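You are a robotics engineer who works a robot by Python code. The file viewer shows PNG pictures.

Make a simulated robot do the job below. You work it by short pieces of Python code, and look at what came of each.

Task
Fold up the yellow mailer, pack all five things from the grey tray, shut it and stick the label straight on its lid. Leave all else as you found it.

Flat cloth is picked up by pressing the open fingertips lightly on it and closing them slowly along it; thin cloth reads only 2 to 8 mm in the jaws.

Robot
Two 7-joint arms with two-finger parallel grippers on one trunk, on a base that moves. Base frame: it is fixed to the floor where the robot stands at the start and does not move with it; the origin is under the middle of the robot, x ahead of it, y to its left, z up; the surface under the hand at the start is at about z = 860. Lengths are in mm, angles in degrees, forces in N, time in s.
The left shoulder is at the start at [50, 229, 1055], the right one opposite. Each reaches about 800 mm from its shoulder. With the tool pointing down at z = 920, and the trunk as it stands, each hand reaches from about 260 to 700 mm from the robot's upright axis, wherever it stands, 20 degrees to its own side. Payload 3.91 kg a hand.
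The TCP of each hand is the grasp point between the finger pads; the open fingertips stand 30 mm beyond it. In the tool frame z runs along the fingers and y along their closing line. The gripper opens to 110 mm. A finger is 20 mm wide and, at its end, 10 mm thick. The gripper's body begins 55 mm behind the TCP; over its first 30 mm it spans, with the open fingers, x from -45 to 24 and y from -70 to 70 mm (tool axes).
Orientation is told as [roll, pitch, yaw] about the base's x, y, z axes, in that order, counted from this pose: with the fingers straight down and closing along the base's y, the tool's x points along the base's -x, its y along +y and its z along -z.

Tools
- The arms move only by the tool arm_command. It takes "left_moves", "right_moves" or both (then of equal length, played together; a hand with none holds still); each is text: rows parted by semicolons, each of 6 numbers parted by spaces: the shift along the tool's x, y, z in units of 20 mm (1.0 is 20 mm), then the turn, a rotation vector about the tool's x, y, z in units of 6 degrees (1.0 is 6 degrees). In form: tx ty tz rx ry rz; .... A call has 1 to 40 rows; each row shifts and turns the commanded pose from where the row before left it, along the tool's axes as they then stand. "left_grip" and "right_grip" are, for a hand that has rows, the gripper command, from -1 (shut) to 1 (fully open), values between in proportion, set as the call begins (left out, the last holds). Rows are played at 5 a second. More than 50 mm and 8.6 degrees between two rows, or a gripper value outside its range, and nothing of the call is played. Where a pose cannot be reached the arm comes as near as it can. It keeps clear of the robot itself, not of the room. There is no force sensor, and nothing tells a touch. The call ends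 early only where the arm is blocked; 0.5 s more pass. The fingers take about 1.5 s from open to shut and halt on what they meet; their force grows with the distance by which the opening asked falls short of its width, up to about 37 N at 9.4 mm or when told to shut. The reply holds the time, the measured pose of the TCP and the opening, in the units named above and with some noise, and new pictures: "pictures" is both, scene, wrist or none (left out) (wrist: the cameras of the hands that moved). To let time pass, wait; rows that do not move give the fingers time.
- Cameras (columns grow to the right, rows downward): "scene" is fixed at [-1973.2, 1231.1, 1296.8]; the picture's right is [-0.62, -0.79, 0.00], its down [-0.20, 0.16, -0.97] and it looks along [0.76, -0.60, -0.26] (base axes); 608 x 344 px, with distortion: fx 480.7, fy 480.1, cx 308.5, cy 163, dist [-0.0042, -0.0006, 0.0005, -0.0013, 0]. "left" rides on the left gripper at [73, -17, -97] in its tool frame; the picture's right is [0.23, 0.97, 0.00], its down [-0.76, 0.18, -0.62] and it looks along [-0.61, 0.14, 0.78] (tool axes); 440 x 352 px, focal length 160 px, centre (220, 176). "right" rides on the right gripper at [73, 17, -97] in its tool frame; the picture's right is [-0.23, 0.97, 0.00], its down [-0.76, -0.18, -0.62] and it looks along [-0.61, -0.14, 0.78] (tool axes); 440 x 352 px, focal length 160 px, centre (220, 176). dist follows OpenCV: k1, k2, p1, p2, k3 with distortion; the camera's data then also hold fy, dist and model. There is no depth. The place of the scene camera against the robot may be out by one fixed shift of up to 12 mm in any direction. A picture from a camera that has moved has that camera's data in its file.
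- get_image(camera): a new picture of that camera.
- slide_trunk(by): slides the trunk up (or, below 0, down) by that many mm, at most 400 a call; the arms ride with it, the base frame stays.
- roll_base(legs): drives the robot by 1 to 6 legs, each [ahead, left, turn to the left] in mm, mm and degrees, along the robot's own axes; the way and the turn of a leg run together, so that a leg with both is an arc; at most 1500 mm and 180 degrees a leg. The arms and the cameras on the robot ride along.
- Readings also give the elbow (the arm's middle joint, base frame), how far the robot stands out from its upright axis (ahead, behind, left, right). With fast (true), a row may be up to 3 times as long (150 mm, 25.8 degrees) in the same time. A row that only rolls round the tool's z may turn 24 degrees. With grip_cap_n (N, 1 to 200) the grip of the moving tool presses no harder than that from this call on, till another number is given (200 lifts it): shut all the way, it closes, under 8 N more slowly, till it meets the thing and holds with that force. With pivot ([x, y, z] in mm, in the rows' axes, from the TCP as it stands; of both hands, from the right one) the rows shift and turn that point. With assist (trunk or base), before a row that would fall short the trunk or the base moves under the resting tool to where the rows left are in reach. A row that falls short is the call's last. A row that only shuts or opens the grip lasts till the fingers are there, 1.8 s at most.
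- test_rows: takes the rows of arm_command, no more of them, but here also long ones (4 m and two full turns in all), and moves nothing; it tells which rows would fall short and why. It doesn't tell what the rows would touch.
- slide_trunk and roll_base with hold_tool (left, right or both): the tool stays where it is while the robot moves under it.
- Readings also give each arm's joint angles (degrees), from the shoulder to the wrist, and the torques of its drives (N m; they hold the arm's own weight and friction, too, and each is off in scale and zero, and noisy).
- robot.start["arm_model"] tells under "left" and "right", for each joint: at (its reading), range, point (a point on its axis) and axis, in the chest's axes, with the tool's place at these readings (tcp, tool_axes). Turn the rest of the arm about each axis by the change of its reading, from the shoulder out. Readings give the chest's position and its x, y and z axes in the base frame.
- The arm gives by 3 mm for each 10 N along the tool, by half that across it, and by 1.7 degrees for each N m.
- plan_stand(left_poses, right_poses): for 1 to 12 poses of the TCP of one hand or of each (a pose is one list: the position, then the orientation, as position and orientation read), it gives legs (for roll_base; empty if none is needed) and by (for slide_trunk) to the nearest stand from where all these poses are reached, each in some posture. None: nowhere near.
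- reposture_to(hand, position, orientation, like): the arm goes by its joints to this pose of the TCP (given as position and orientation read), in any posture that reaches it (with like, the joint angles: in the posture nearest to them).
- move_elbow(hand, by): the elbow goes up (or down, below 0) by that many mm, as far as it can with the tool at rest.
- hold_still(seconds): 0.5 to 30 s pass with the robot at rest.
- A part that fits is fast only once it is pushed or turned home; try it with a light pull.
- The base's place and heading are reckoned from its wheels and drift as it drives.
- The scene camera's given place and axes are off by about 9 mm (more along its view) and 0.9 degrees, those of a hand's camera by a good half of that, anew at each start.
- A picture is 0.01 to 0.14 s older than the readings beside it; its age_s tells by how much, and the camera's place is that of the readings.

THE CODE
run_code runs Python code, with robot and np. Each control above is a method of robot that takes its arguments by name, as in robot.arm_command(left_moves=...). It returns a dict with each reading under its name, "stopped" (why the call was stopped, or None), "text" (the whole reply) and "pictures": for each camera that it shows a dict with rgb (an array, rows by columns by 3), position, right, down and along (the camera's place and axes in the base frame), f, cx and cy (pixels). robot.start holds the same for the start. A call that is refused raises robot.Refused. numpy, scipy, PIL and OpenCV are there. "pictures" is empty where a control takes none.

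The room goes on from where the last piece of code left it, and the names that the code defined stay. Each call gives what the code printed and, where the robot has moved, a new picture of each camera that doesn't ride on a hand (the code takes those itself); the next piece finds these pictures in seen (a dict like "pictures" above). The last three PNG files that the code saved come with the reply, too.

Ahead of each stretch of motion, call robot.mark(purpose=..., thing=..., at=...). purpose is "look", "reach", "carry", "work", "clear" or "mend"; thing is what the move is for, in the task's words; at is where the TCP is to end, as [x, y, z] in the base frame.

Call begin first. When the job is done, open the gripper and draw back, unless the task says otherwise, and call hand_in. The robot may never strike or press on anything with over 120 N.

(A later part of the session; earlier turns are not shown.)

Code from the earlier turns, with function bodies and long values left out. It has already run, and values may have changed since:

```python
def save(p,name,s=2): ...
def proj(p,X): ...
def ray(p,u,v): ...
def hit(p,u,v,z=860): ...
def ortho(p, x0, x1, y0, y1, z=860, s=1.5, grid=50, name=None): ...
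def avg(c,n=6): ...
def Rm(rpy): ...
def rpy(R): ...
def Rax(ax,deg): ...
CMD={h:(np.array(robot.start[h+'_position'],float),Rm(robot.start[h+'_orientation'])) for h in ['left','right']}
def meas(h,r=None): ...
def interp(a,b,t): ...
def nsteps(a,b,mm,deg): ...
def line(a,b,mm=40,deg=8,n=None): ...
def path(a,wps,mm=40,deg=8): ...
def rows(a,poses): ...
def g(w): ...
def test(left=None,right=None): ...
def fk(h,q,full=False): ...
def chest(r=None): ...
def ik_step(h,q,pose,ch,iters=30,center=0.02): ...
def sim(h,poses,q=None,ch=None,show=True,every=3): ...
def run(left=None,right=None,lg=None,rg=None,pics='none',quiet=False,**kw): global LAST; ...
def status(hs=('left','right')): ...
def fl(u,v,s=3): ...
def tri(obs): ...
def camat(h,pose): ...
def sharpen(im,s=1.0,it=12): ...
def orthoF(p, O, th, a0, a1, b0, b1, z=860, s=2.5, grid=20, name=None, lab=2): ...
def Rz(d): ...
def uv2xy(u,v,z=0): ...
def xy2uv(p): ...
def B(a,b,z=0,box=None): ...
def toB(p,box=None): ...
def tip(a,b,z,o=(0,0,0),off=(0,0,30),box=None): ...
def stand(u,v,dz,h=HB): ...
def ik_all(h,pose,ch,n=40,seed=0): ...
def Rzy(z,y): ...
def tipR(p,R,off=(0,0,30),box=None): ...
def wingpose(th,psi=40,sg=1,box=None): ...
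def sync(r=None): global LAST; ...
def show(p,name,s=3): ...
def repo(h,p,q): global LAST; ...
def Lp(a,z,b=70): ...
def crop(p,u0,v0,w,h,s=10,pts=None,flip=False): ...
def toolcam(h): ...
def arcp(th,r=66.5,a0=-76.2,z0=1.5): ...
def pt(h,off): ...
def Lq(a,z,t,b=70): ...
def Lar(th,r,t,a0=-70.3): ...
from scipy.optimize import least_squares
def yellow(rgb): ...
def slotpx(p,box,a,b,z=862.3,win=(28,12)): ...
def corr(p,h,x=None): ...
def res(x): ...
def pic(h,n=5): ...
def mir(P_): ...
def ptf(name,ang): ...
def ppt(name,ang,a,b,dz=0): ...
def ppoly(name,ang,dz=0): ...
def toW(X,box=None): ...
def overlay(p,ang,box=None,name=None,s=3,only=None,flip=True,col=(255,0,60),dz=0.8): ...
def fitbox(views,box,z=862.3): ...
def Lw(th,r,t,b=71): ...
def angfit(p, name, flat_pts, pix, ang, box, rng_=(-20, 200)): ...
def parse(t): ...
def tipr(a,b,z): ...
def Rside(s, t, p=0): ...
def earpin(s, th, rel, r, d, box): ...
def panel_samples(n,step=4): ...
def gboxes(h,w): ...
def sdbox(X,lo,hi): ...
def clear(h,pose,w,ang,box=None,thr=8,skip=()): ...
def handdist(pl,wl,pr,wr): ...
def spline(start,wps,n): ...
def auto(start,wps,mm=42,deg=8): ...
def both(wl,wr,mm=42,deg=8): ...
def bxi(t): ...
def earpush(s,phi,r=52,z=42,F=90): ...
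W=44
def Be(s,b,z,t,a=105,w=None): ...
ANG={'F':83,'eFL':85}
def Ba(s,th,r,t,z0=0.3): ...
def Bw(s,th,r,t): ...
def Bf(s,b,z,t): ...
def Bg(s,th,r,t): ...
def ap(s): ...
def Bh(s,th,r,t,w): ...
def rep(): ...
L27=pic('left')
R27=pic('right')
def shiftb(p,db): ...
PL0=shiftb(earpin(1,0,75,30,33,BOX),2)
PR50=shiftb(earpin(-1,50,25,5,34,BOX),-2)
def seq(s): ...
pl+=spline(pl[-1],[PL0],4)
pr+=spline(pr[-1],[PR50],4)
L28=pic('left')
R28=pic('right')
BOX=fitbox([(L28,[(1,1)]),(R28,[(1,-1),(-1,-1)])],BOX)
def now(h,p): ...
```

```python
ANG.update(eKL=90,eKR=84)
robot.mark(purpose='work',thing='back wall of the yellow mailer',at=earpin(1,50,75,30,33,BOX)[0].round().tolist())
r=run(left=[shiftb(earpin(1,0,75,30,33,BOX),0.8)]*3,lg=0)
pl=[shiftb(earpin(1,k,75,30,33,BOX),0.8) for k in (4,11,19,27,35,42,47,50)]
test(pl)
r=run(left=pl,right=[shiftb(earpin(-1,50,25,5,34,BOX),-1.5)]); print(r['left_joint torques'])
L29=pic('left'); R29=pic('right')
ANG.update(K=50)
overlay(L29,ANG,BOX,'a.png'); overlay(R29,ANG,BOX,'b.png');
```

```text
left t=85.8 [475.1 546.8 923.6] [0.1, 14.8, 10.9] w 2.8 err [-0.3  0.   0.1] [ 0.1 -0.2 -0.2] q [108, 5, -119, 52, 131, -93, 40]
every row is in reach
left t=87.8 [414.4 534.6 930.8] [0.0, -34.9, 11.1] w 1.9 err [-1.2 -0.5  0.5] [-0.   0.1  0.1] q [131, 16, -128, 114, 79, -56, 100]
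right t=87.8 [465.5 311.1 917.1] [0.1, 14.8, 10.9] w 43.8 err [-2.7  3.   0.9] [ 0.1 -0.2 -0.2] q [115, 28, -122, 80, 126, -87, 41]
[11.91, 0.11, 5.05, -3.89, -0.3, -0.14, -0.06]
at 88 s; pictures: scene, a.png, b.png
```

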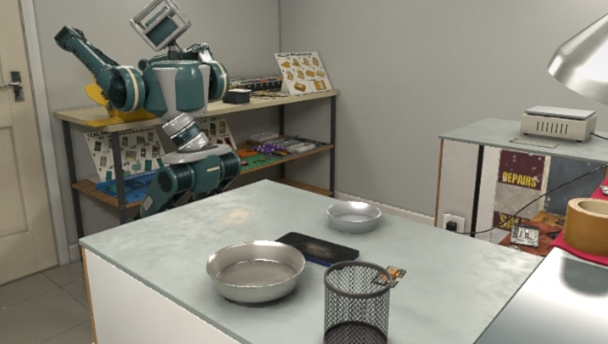

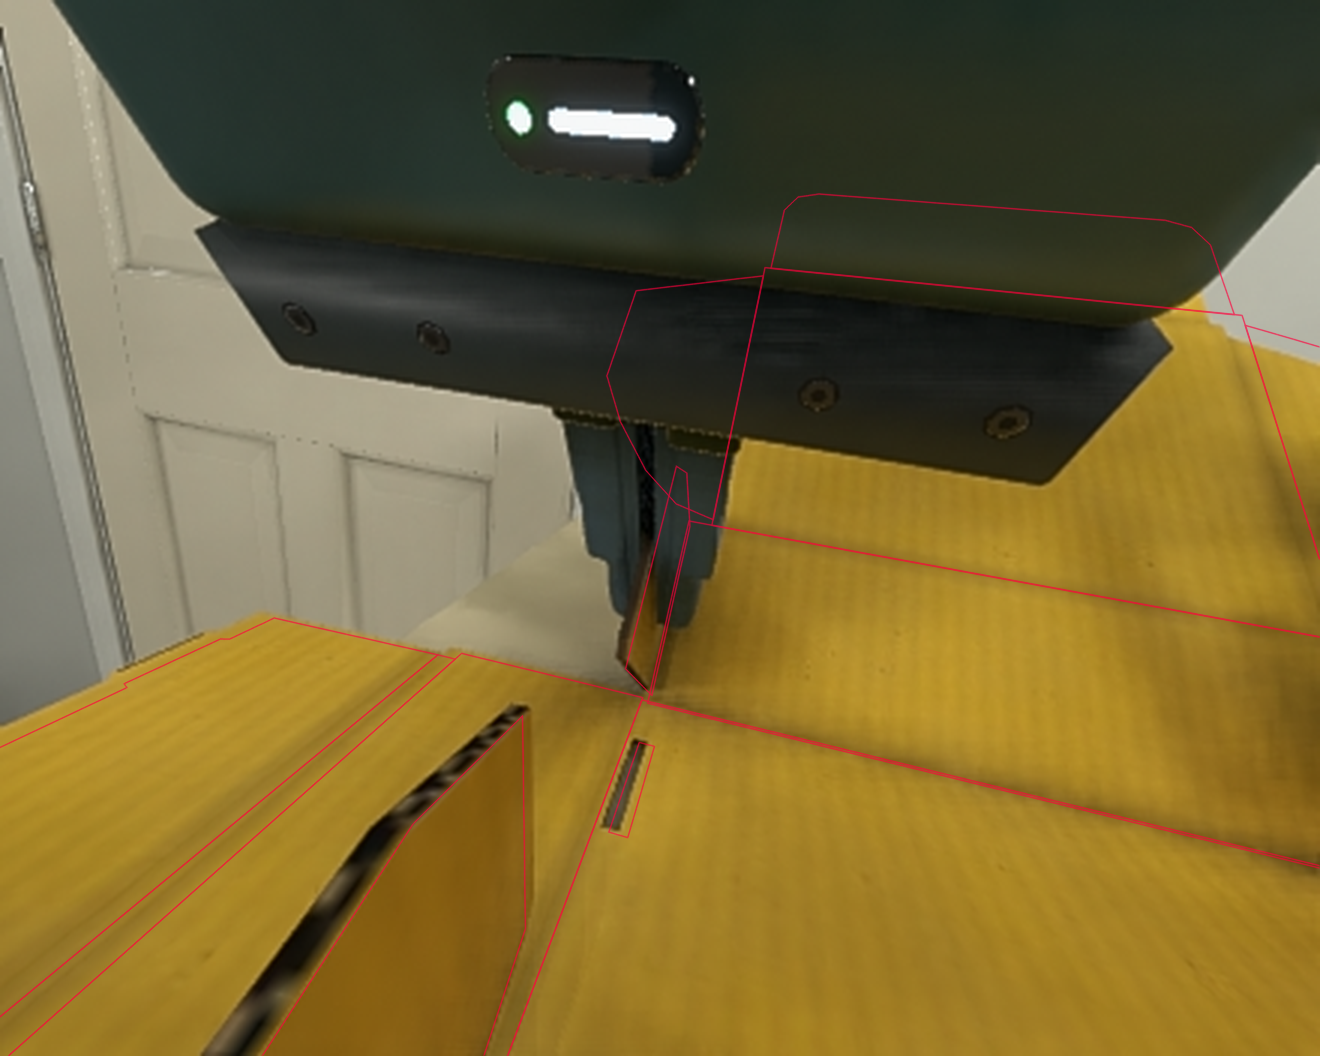

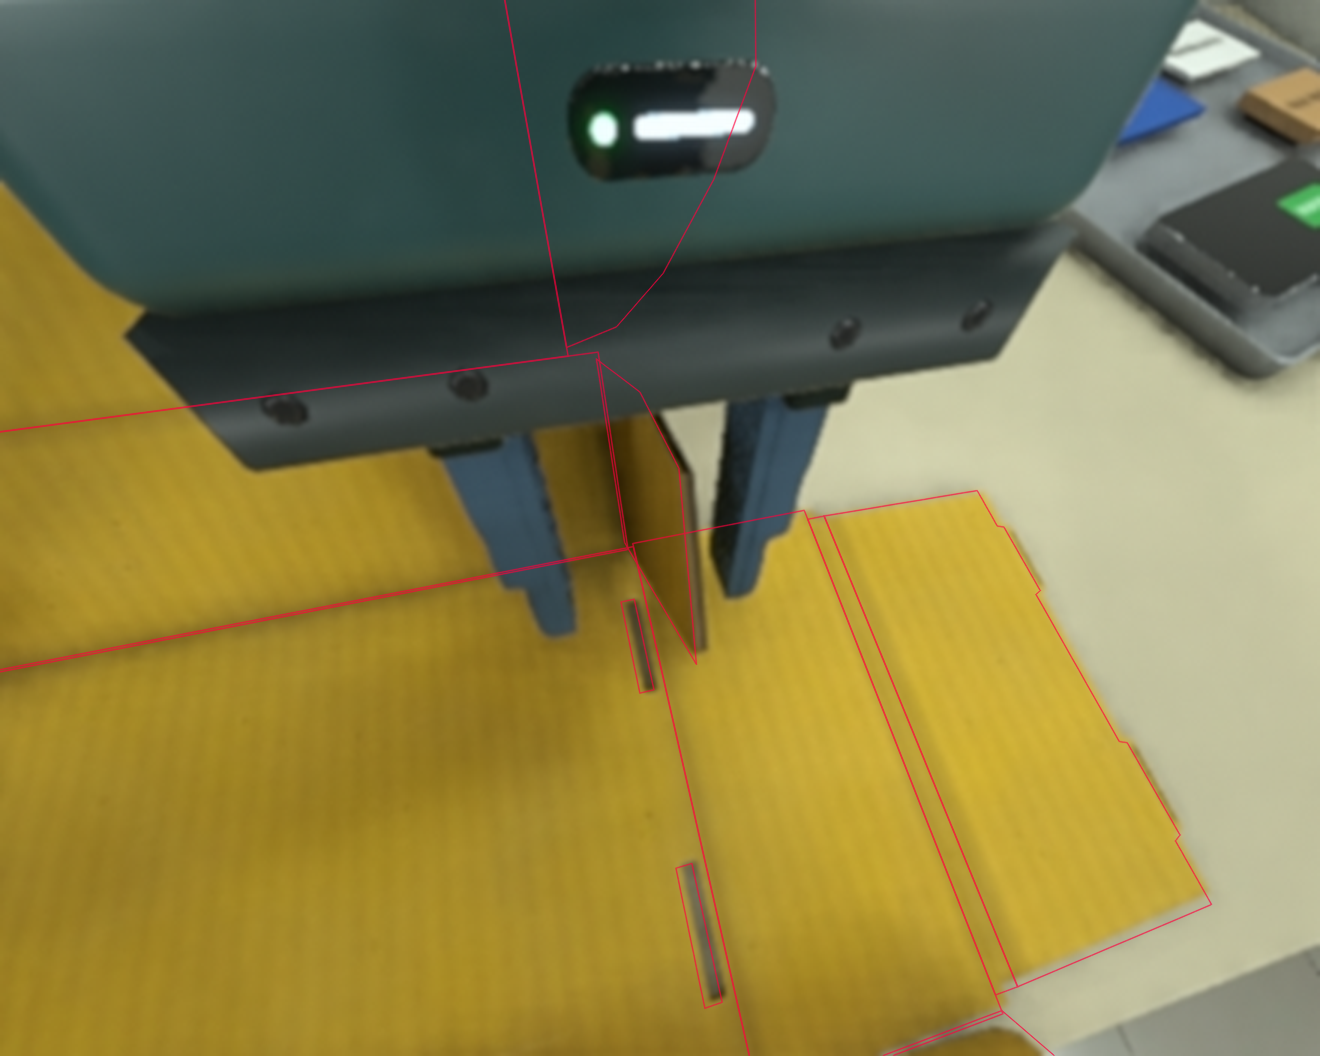

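```python
BOX=fitbox([(L29,[(1,1)]),(R29,[(1,-1),(-1,-1)])],BOX)
CMD['right']=now('right',R29)
WR=53
def chain(s,t0,t1,t2):
    n='L' if s>0 else 'R'; return {'o'+n:t0,'s'+n:t1,'i'+n:t2}
def roll(s,t0,t12,t,w=None,a=10,sc=54,db=0,dz=0,box=None):
    w=w or WR; n='L' if s>0 else 'R'; an=chain(s,t0,t12*0.52,t12*0.48); rel=t0+t12+t
    if rel<90:   p=ppt('i'+n,an,a,s*263,-1.4); off=(0,-s*(w/2+10),30-(69-sc))
    elif rel<180: p=ppt('i'+n,an,a,s*(194+sc),-1.4); off=(0,-s*(w/2+10),30)
    else: p=ppt('i'+n,an,a,s*(194+sc-10),-1.4); off=(0,-s*w/2,30)
    return tipR(p+np.array([0,s*db,dz]),Rside(s,t),off,box)
pk=[earpin(-1,k,25,5,34,BOX) for k in (50,50,50,50,53,59,66,73,80,85,88)]
pk+=[(pk[-1][0]-[0,0,2.5],pk[-1][1]),(pk[-1][0]-[0,0,5],pk[-1][1])]
c=CMD['left']
wl=[(c[0]-c[1][:,2]*48,c[1]),tipR((25,215,85),Rside(1,18,22)),tipR((10,305,15),Rside(1,40,5)),roll(1,0,0,45,db=12,dz=-8)]
pl=auto(c,wl,mm=40); print(len(pl),len(pk))
test(pl,pk)
ks=[50,50,50,50,53,59,66,73,80,85,88,88,88,88,88,88]
for i,a in enumerate(pl): print(toB(a[0]).round(),clear('left',a,WR,{**ANG,'K':ks[i],'eKL':84},thr=8))
print(clear('right',pk[-3],3,{**ANG,'K':88,'eKR':90},thr=15,skip=('eKR',)))
```

```text
1 1 [41.4, 113.6, 31.75, 4.75]
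1 -1 [41.3, -112.8, 31.0, 6.25]
-1 -1 [-40.0, -112.9, 30.5, 4.0]
fit [386.3 410.9  11.3] [-2.5 -1.5  1.6 -0.2  1.7  0. ]
12 13
every row is in reach
[ 38. 114.  95.] []
[ 23. 117. 110.] []
[ 16. 141. 111.] []
[ 15. 180. 111.] []
[ 15. 217. 111.] []
[ 13. 246. 108.] []
[ 11. 277.  94.] []
[  9. 304.  74.] []
[  8. 321.  51.] []
[  8. 324.  27.] []
[  9. 318.  -5.] [('bench', 'body', np.float64(-14.5))]
[ 10. 311. -23.] [('bench', 'body', np.float64(-33.7))]
[('base', 'f+0', 2.7), ('base', 'f-0', 2.3), ('F', 'cam', 7.3), ('eFR', 'cam', 8.7), ('oR', 'f+0', 4.4), ('oR', 'f-0', 2.3)]
at 88 s; pictures: scene
```

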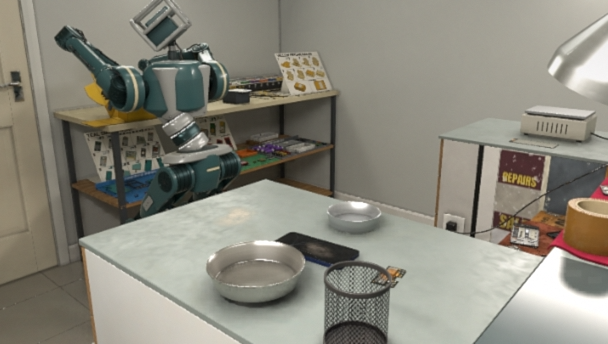

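```python
robot.mark(purpose='work',thing='back wall of the yellow mailer',at=pk[-1][0].round().tolist())
pk=[shiftb(p,-0.8) for p in pk]
r=run(right=[pk[0]]*3,rg=0)
r=run(left=[CMD['left']]+pl,right=pk,lg=WR)
print(pt('right',(0,0,30)),r['right_joint torques'])
L30=pic('left'); R30=pic('right')
ANG.update(K=88,eKL=84,eKR=90)
overlay(L30,ANG,BOX,'a.png'); overlay(R30,ANG,BOX,'b.png');
```

```text
right t=88.5 [468.6 310.9 915.4] [0.4, 15.3, 11.4] w 2.3 err [-0.3  1.9 -0.8] [0.3 0.4 0. ] q [115, 28, -121, 79, 126, -88, 40]
left t=92.6 [332.8 718.4 838.5] [-45.0, 0.1, 11.2] w 53.0 err [-2.5  0.1  1.6] [-0.   0.1 -0.1] q [103, 69, -122, 101, 140, -55, 7]
right t=92.6 [440.9 304.2 895.7] [0.1, -23.4, 11.3] w 2.4 err [1.9 1.1 5.4] [ 0.2 -0.4  0.1] q [122, 43, -125, 120, 81, -62, 76]
[  44.62850793 -115.28425073    8.16740316] [7.45, -2.56, 3.2, -2.07, 0.1, 0.12, -0.03]
at 93 s; pictures: scene, a.png, b.png
```

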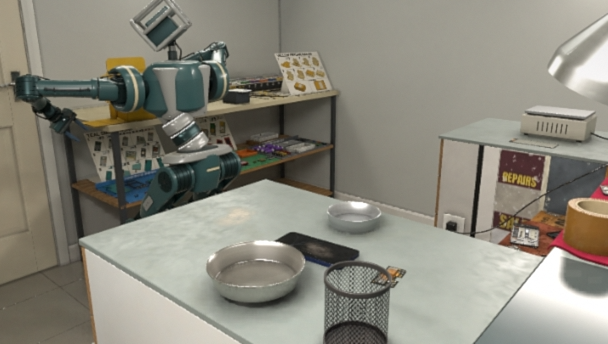

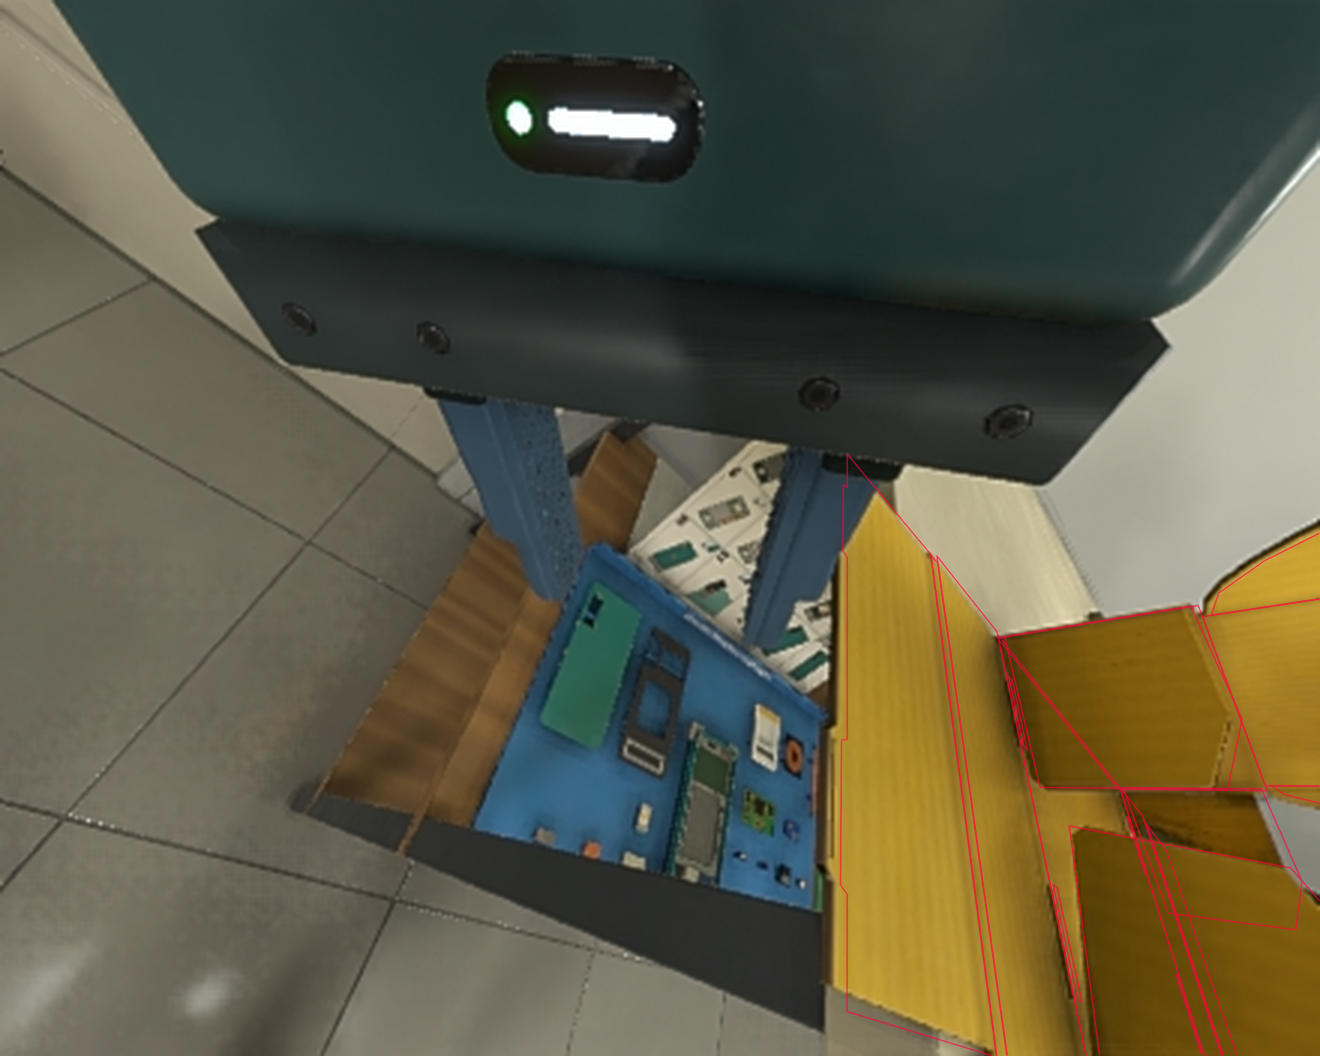

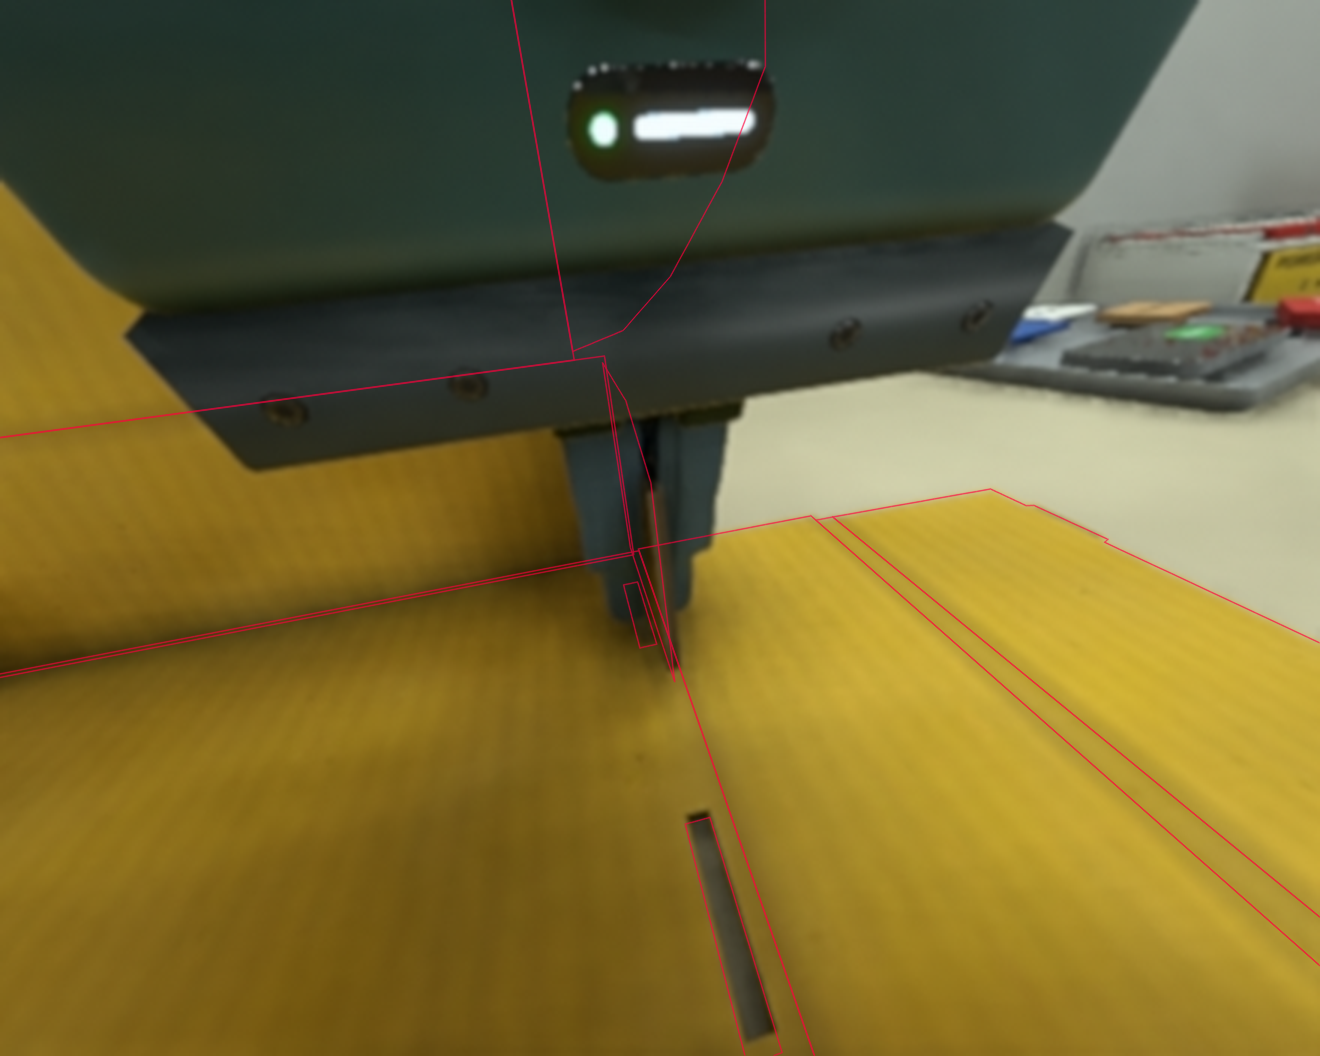

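```python
st=[(0,0,45),(5,5,45),(12,12,45),(20,20,45),(28,30,45),(36,41,45),(43,52,45),(50,65,45),(56,78,46),(62,88,46)]
st2=[(69,90,39),(76,90,32),(82,90,26),(87,90,21),(89,92,19)]
pl=[roll(1,*x,db=1) for x in st]; pl2=[roll(1,*x,db=1) for x in st2]
test(pl+pl2)
for x,a in zip(st+st2,pl+pl2): print(x,toB(a[0]).round(),clear('left',a,WR,{**ANG,**chain(1,x[0],x[1]*.52,x[1]*.48)},thr=5),handdist(a,WR,CMD['right'],3))
```

```text
every row is in reach
(0, 0, 45) [ 10. 300. -15.] [('iL', 'f-0', 2.4), ('bench', 'body', np.float64(-25.7))] 310.8
(5, 5, 45) [ 10. 299.   4.] [('iL', 'f-0', 2.4), ('bench', 'body', np.float64(-6.7))] 305.2
(12, 12, 45) [ 10. 293.  30.] [('iL', 'f-0', 2.4)] 294.9
(20, 20, 45) [ 10. 280.  57.] [('iL', 'f-0', 2.2)] 279.5
(28, 30, 45) [ 10. 262.  79.] [('iL', 'f-0', 2.5)] 260.8
(36, 41, 45) [ 10. 239.  96.] [('iL', 'f-0', 3.0)] 238.1
(43, 52, 45) [ 10. 215. 105.] [('iL', 'f-0', 3.1)] 214.5
(50, 65, 45) [ 10. 189. 107.] [('iL', 'f-0', 2.7)] 188.5
(56, 78, 46) [ 10. 167. 100.] [('iL', 'f-0', 2.1)] 166.2
(62, 88, 46) [ 10. 152.  95.] [('oL', 'f+0', 2.7), ('sL', 'f+0', 4.7), ('iL', 'f-0', 2.1)] 150.7
(69, 90, 39) [ 10. 139.  96.] [('oL', 'f+0', 2.3), ('iL', 'f-0', 2.0)] 138.1
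(76, 90, 32) [ 10. 128.  98.] [('oL', 'f+0', 2.3), ('iL', 'f-0', 1.9)] 126.8
(82, 90, 26) [ 10. 117.  99.] [('oL', 'f+0', 2.4), ('iL', 'f-0', 1.8)] 117.5
(87, 90, 21) [ 10. 109.  98.] [('eKL', 'f+0', 0.9), ('oL', 'f+0', 2.4), ('iL', 'f-0', 1.7)] 110.2
(89, 92, 19) [ 10. 105.  96.] [('eKL', 'f+0', -1.0), ('oL', 'f+0', 2.8), ('iL', 'f-0', 1.6)] 105.2
at 93 s; pictures: scene
```

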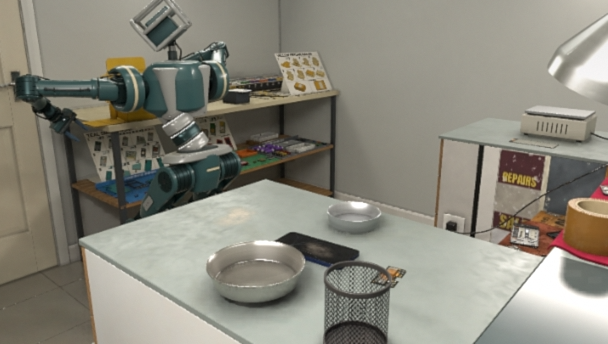

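```python
robot.mark(purpose='work',thing='left side wall of the yellow mailer',at=pl2[-1][0].round().tolist())
r=run(left=pl[:7])
L31=pic('left'); R31=pic('right')
ANG.update(chain(1,43,27,25))
overlay(L31,ANG,BOX,'a.png'); overlay(R31,ANG,BOX,'b.png'); print(r['left_joint torques'])
```

```text
left t=94.5 [353.2 624.5 967.9] [-44.9, 0.2, 11.3] w 53.0 err [-0.9  0.3  3.1] [0.1 0.2 0. ] q [116, 60, -114, 108, 138, -56, 33]
[10.23, -3.76, 7.15, -0.64, 0.69, 0.34, 0.0]
at 94 s; pictures: scene, a.png, b.png
```

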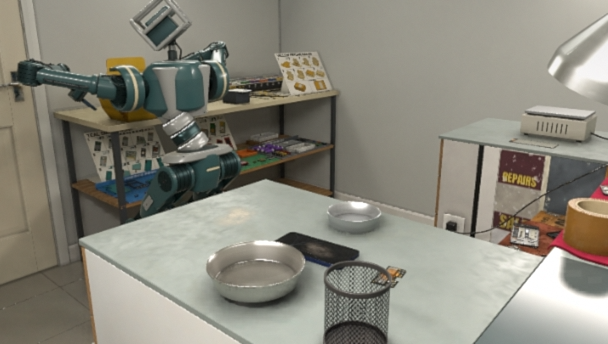

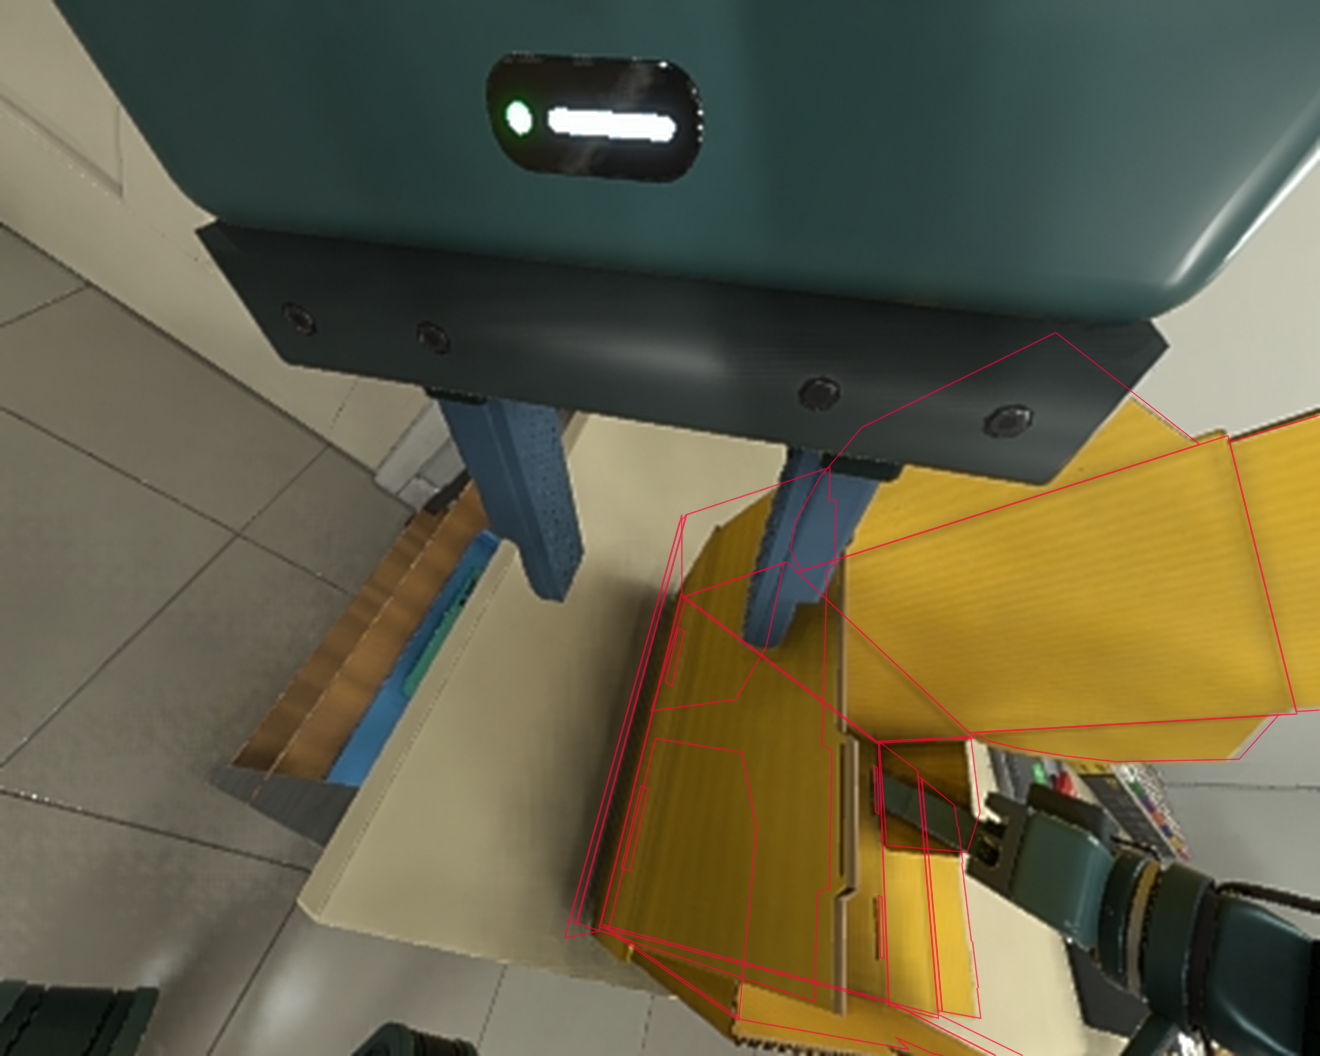

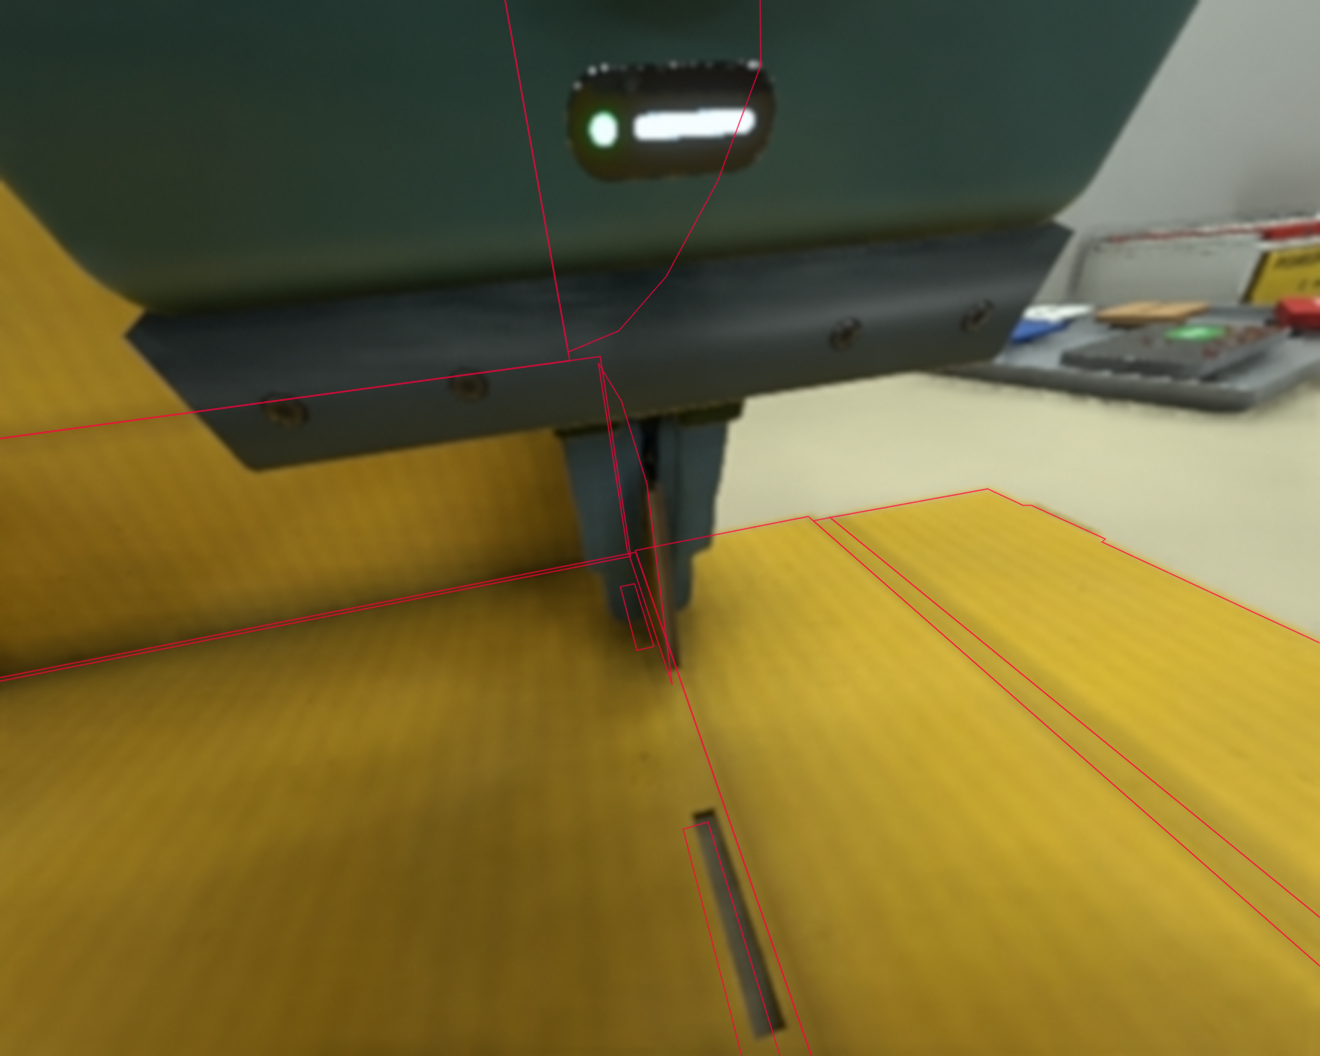

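```python
def fitang(obs,free,ang,box=None,fb=False,show=True):
    box=box or BOX
    def un(x):
        a=dict(ang)
        for k,v in zip(free,x):
            if isinstance(k,tuple):
                for kk in k: a[kk]=v
            else: a[k]=v
        b=dict(O=box['O']+np.r_[x[-3:-1],0],th=box['th']+x[-1]) if fb else box
        return a,b
    def r(x):
        a,b=un(x); out=[]
        for o in obs:
            p,n,fp,px=o[:4]; dz=o[4] if len(o)>4 else 0
            if np.ndim(fp)==1: out+=list(proj(p,toW(ppt(n,a,*fp,dz),b))[0]-px)
            else:
                uv=proj(p,toW([ppt(n,a,*f,dz) for f in fp],b))[0]; d=uv[1]-uv[0]; d/=np.linalg.norm(d); e=np.array(px)-uv[0]; out.append(d[0]*e[1]-d[1]*e[0])
        if fb: out+=list(x[-3:]*[0.1,0.1,0.2])
        return np.array(out)
    x0=[ang.get(k[0] if isinstance(k,tuple) else k,0) for k in free]+([0,0,0] if fb else [])
    s=least_squares(r,np.array(x0,float))
    if show: print(dict(zip(free,s.x.round(1).tolist())),s.x[-3:].round(1) if fb else '',s.fun.round(1))
    return un(s.x)
fitang([(L31,'oL',(77.5,187),fl(718,528)),(L31,'iL',(-71.5,263),fl(840,1012)),(L31,'iL',(-55,266),fl(853,890)),(L31,'iL',(-27,266),fl(853,742)),(L31,'oL',(-77.5,187),fl(628,958))],['oL',('sL','iL')],ANG);
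```

```text
{'oL': 58.2, ('sL', 'iL'): 8.8}  [-0.1  1.2 -0.2 -1.5 -0.5 -1.  -0.   3.7  0.5  0.2]
at 94 s; pictures: none, as the robot has not moved
```

```python
ANG.update(chain(1,58.2,8.8,8.8))
m=now('left',L31); R_,t_=ptf('iL',ANG); print('contact',(R_.T@(toB(m[0]+m[1]@[0,-(WR/2+10),30])-t_)).round(1))
st=[(65,20,45,47),(73,22,45,48),(81,26,43,49),(87,33,40,50),(90,44,36,52),(90,57,31,53)]
st2=[(90,70,26,54),(90,82,22,54),(90,92,18,54)]
pl=[roll(1,*x[:3],sc=x[3],db=1) for x in st]; pl2=[roll(1,*x[:3],sc=x[3],db=1) for x in st2]
test(pl+pl2)
for x,a in zip(st+st2,pl+pl2): print(x,toB(a[0]).round(),clear('left',a,WR,{**ANG,'eKL':90,'eFL':90,**chain(1,x[0],x[1]*.52,x[1]*.48)},thr=5))
r=run(left=pl)
L32=pic('left'); R32=pic('right')
ANG.update(chain(1,90,30,27),eKL=90,eFL=90)
overlay(L32,ANG,BOX,'a.png'); overlay(R32,ANG,BOX,'b.png'); print(r['left_joint torques'])
```

```text
contact [  7.3 241.5  -0.9]
every row is in reach
(65, 20, 45, 47) [ 10. 202. 113.] [('iL', 'f-0', 2.6)]
(73, 22, 45, 48) [ 10. 184. 118.] [('iL', 'f-0', 2.4)]
(81, 26, 43, 49) [ 10. 163. 121.] [('iL', 'f-0', 2.5)]
(87, 33, 40, 50) [ 10. 144. 121.] [('iL', 'f-0', 2.6)]
(90, 44, 36, 52) [ 10. 128. 119.] [('iL', 'f-0', 2.2)]
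(90, 57, 31, 53) [ 10. 118. 114.] [('iL', 'f-0', 1.9)]
(90, 70, 26, 54) [ 10. 110. 108.] [('oL', 'f+0', 3.6), ('sL', 'f+0', 3.8), ('iL', 'f-0', 1.8)]
(90, 82, 22, 54) [ 10. 106. 102.] [('eKL', 'f+0', 4.2), ('oL', 'f+0', 2.5), ('sL', 'f+0', 4.6), ('iL', 'f-0', 1.7)]
(90, 92, 18, 54) [ 10. 104.  96.] [('eKL', 'f+0', 4.4), ('oL', 'f+0', 2.8), ('iL', 'f-0', 1.6)]
left t=96.2 [372.4 530.7 975.3] [-31.1, -0.1, 11.2] w 52.9 err [-0.7  2.   1.3] [-0.1 -0.1 -0.1] q [124, 38, -117, 106, 133, -53, 52]
[12.46, -2.34, 7.09, -2.93, 0.38, 0.68, 0.0]
at 96 s; pictures: scene, a.png, b.png
```

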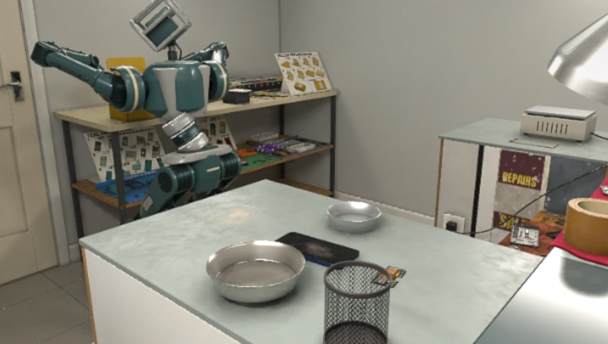

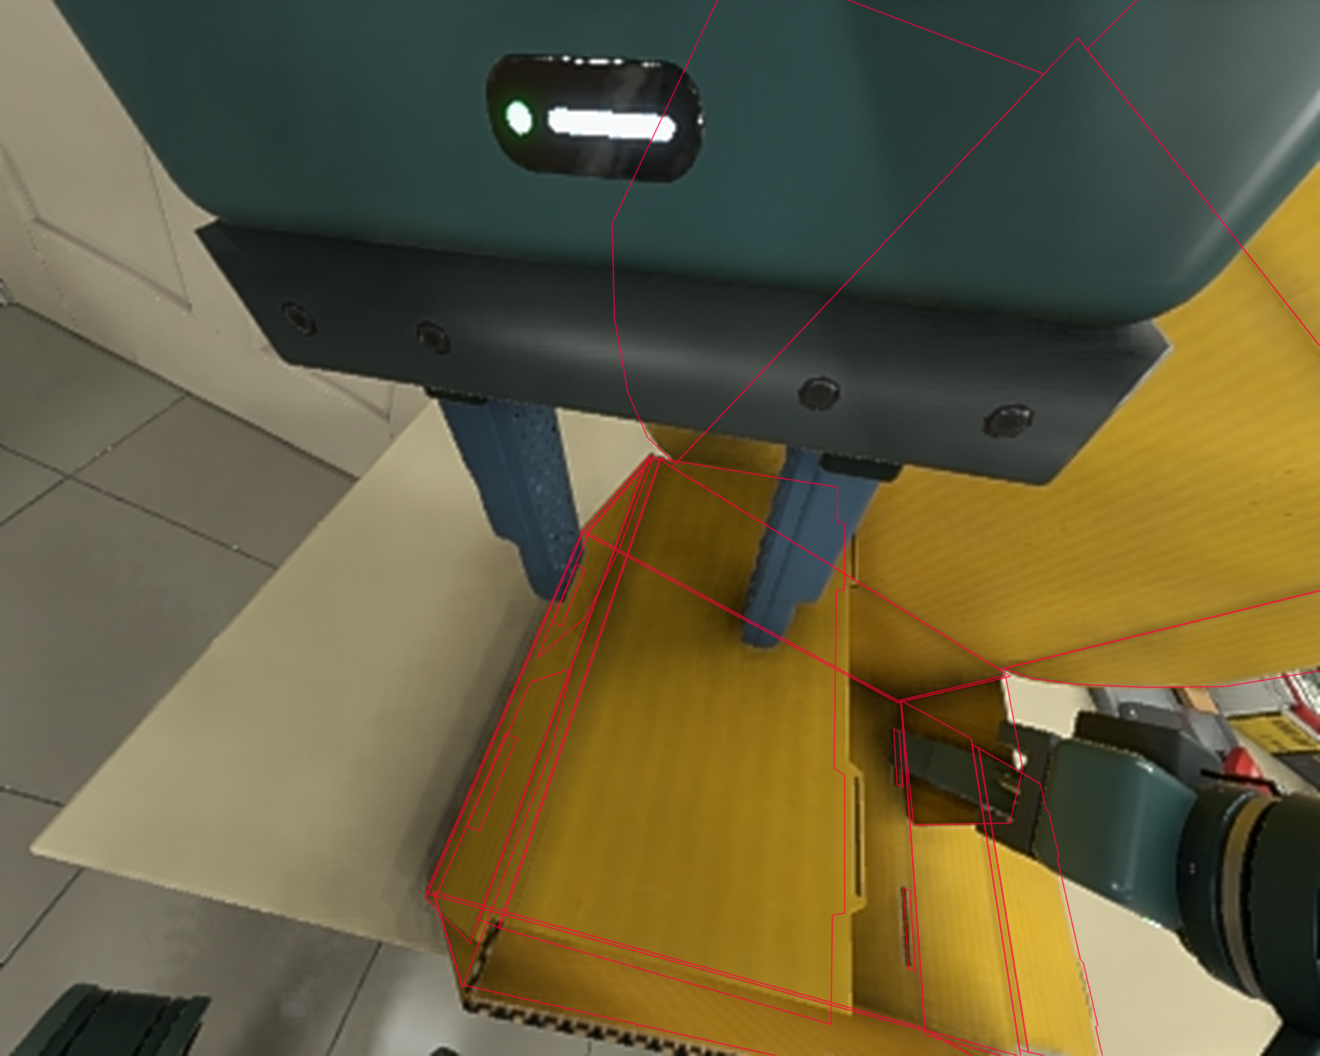

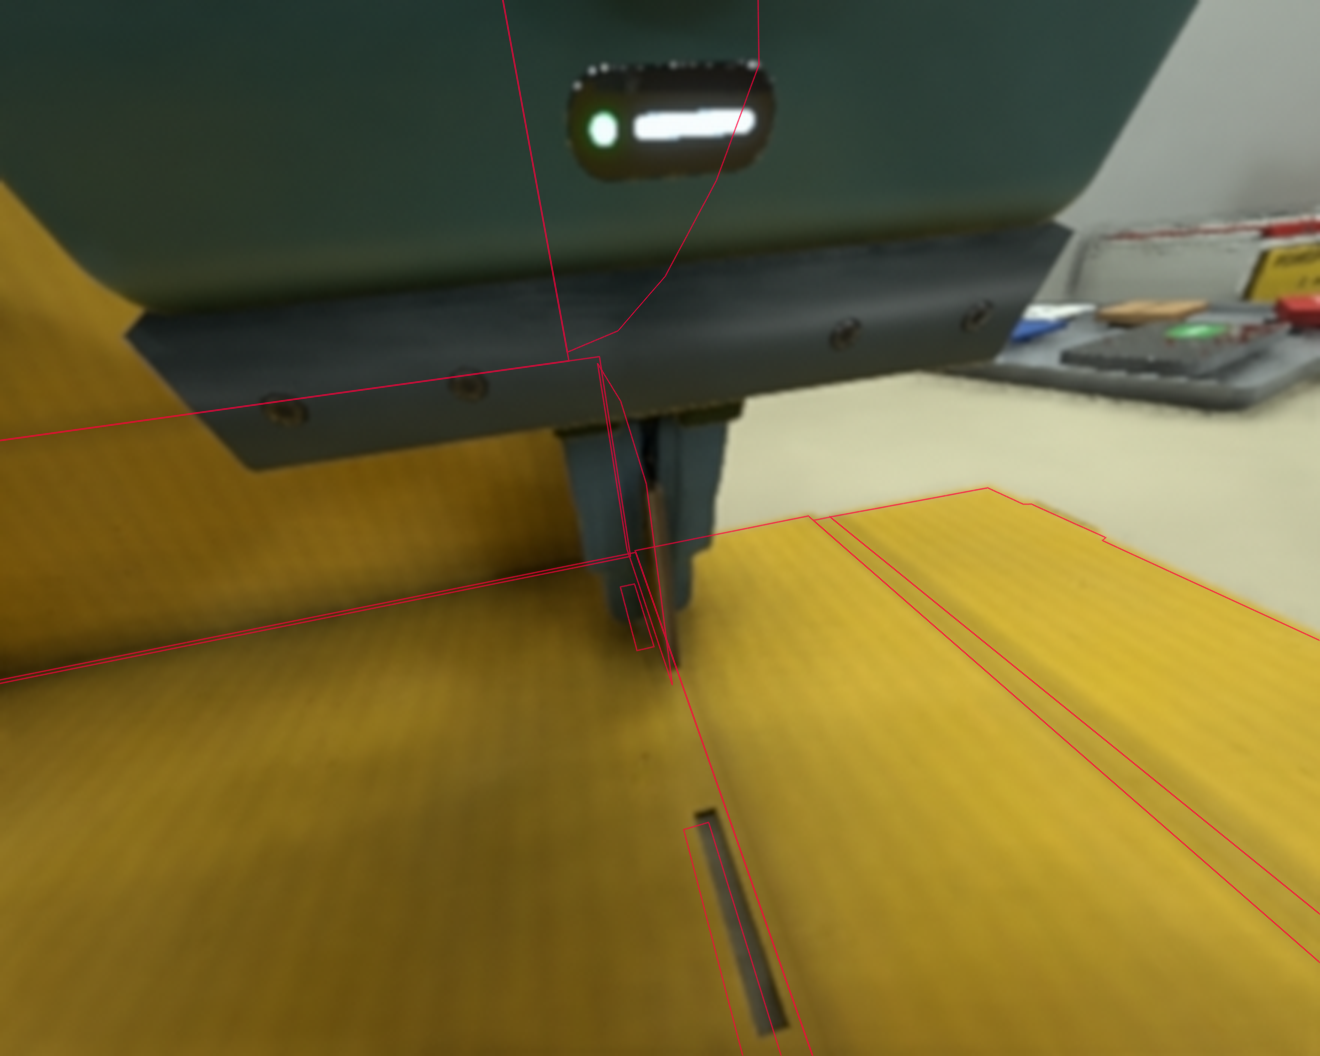

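```python
st3=[(90,103,15,54),(90,113,13,54)]
pl3=[roll(1,*x[:3],sc=x[3],db=1) for x in st3]
for a in pl2+pl3: print(toB(a[0]+a[1]@[0,WR/2,30]).round(1),toB(a[0]+a[1]@[0,-WR/2,30]).round(1))
r=run(left=pl2+pl3)
L33=pic('left'); R33=pic('right')
ANG.update(chain(1,89,60,54))
overlay(L33,ANG,BOX,'a.png'); show(L33,'b.png'); print(r['left_joint torques'])
```

```text
[ 10.  121.1  69.8] [10.  73.5 93. ]
[ 10.  119.5  63.8] [10.  70.4 83.7]
[ 10.  119.7  59.2] [10.  69.3 75.6]
[ 10.  120.9  52.9] [10.  69.7 66.6]
[ 10.  123.1  46.8] [10.  71.5 58.7]
left t=97.6 [374.2 514.7 944.9] [-13.1, -0.2, 11.3] w 53.2 err [-1.6 -0.2  2.9] [-0.1 -0.2  0. ] q [127, 23, -122, 102, 128, -59, 61]
[11.47, -1.71, 4.84, -3.92, -0.04, -0.02, 0.06]
at 98 s; pictures: scene, a.png, b.png
```

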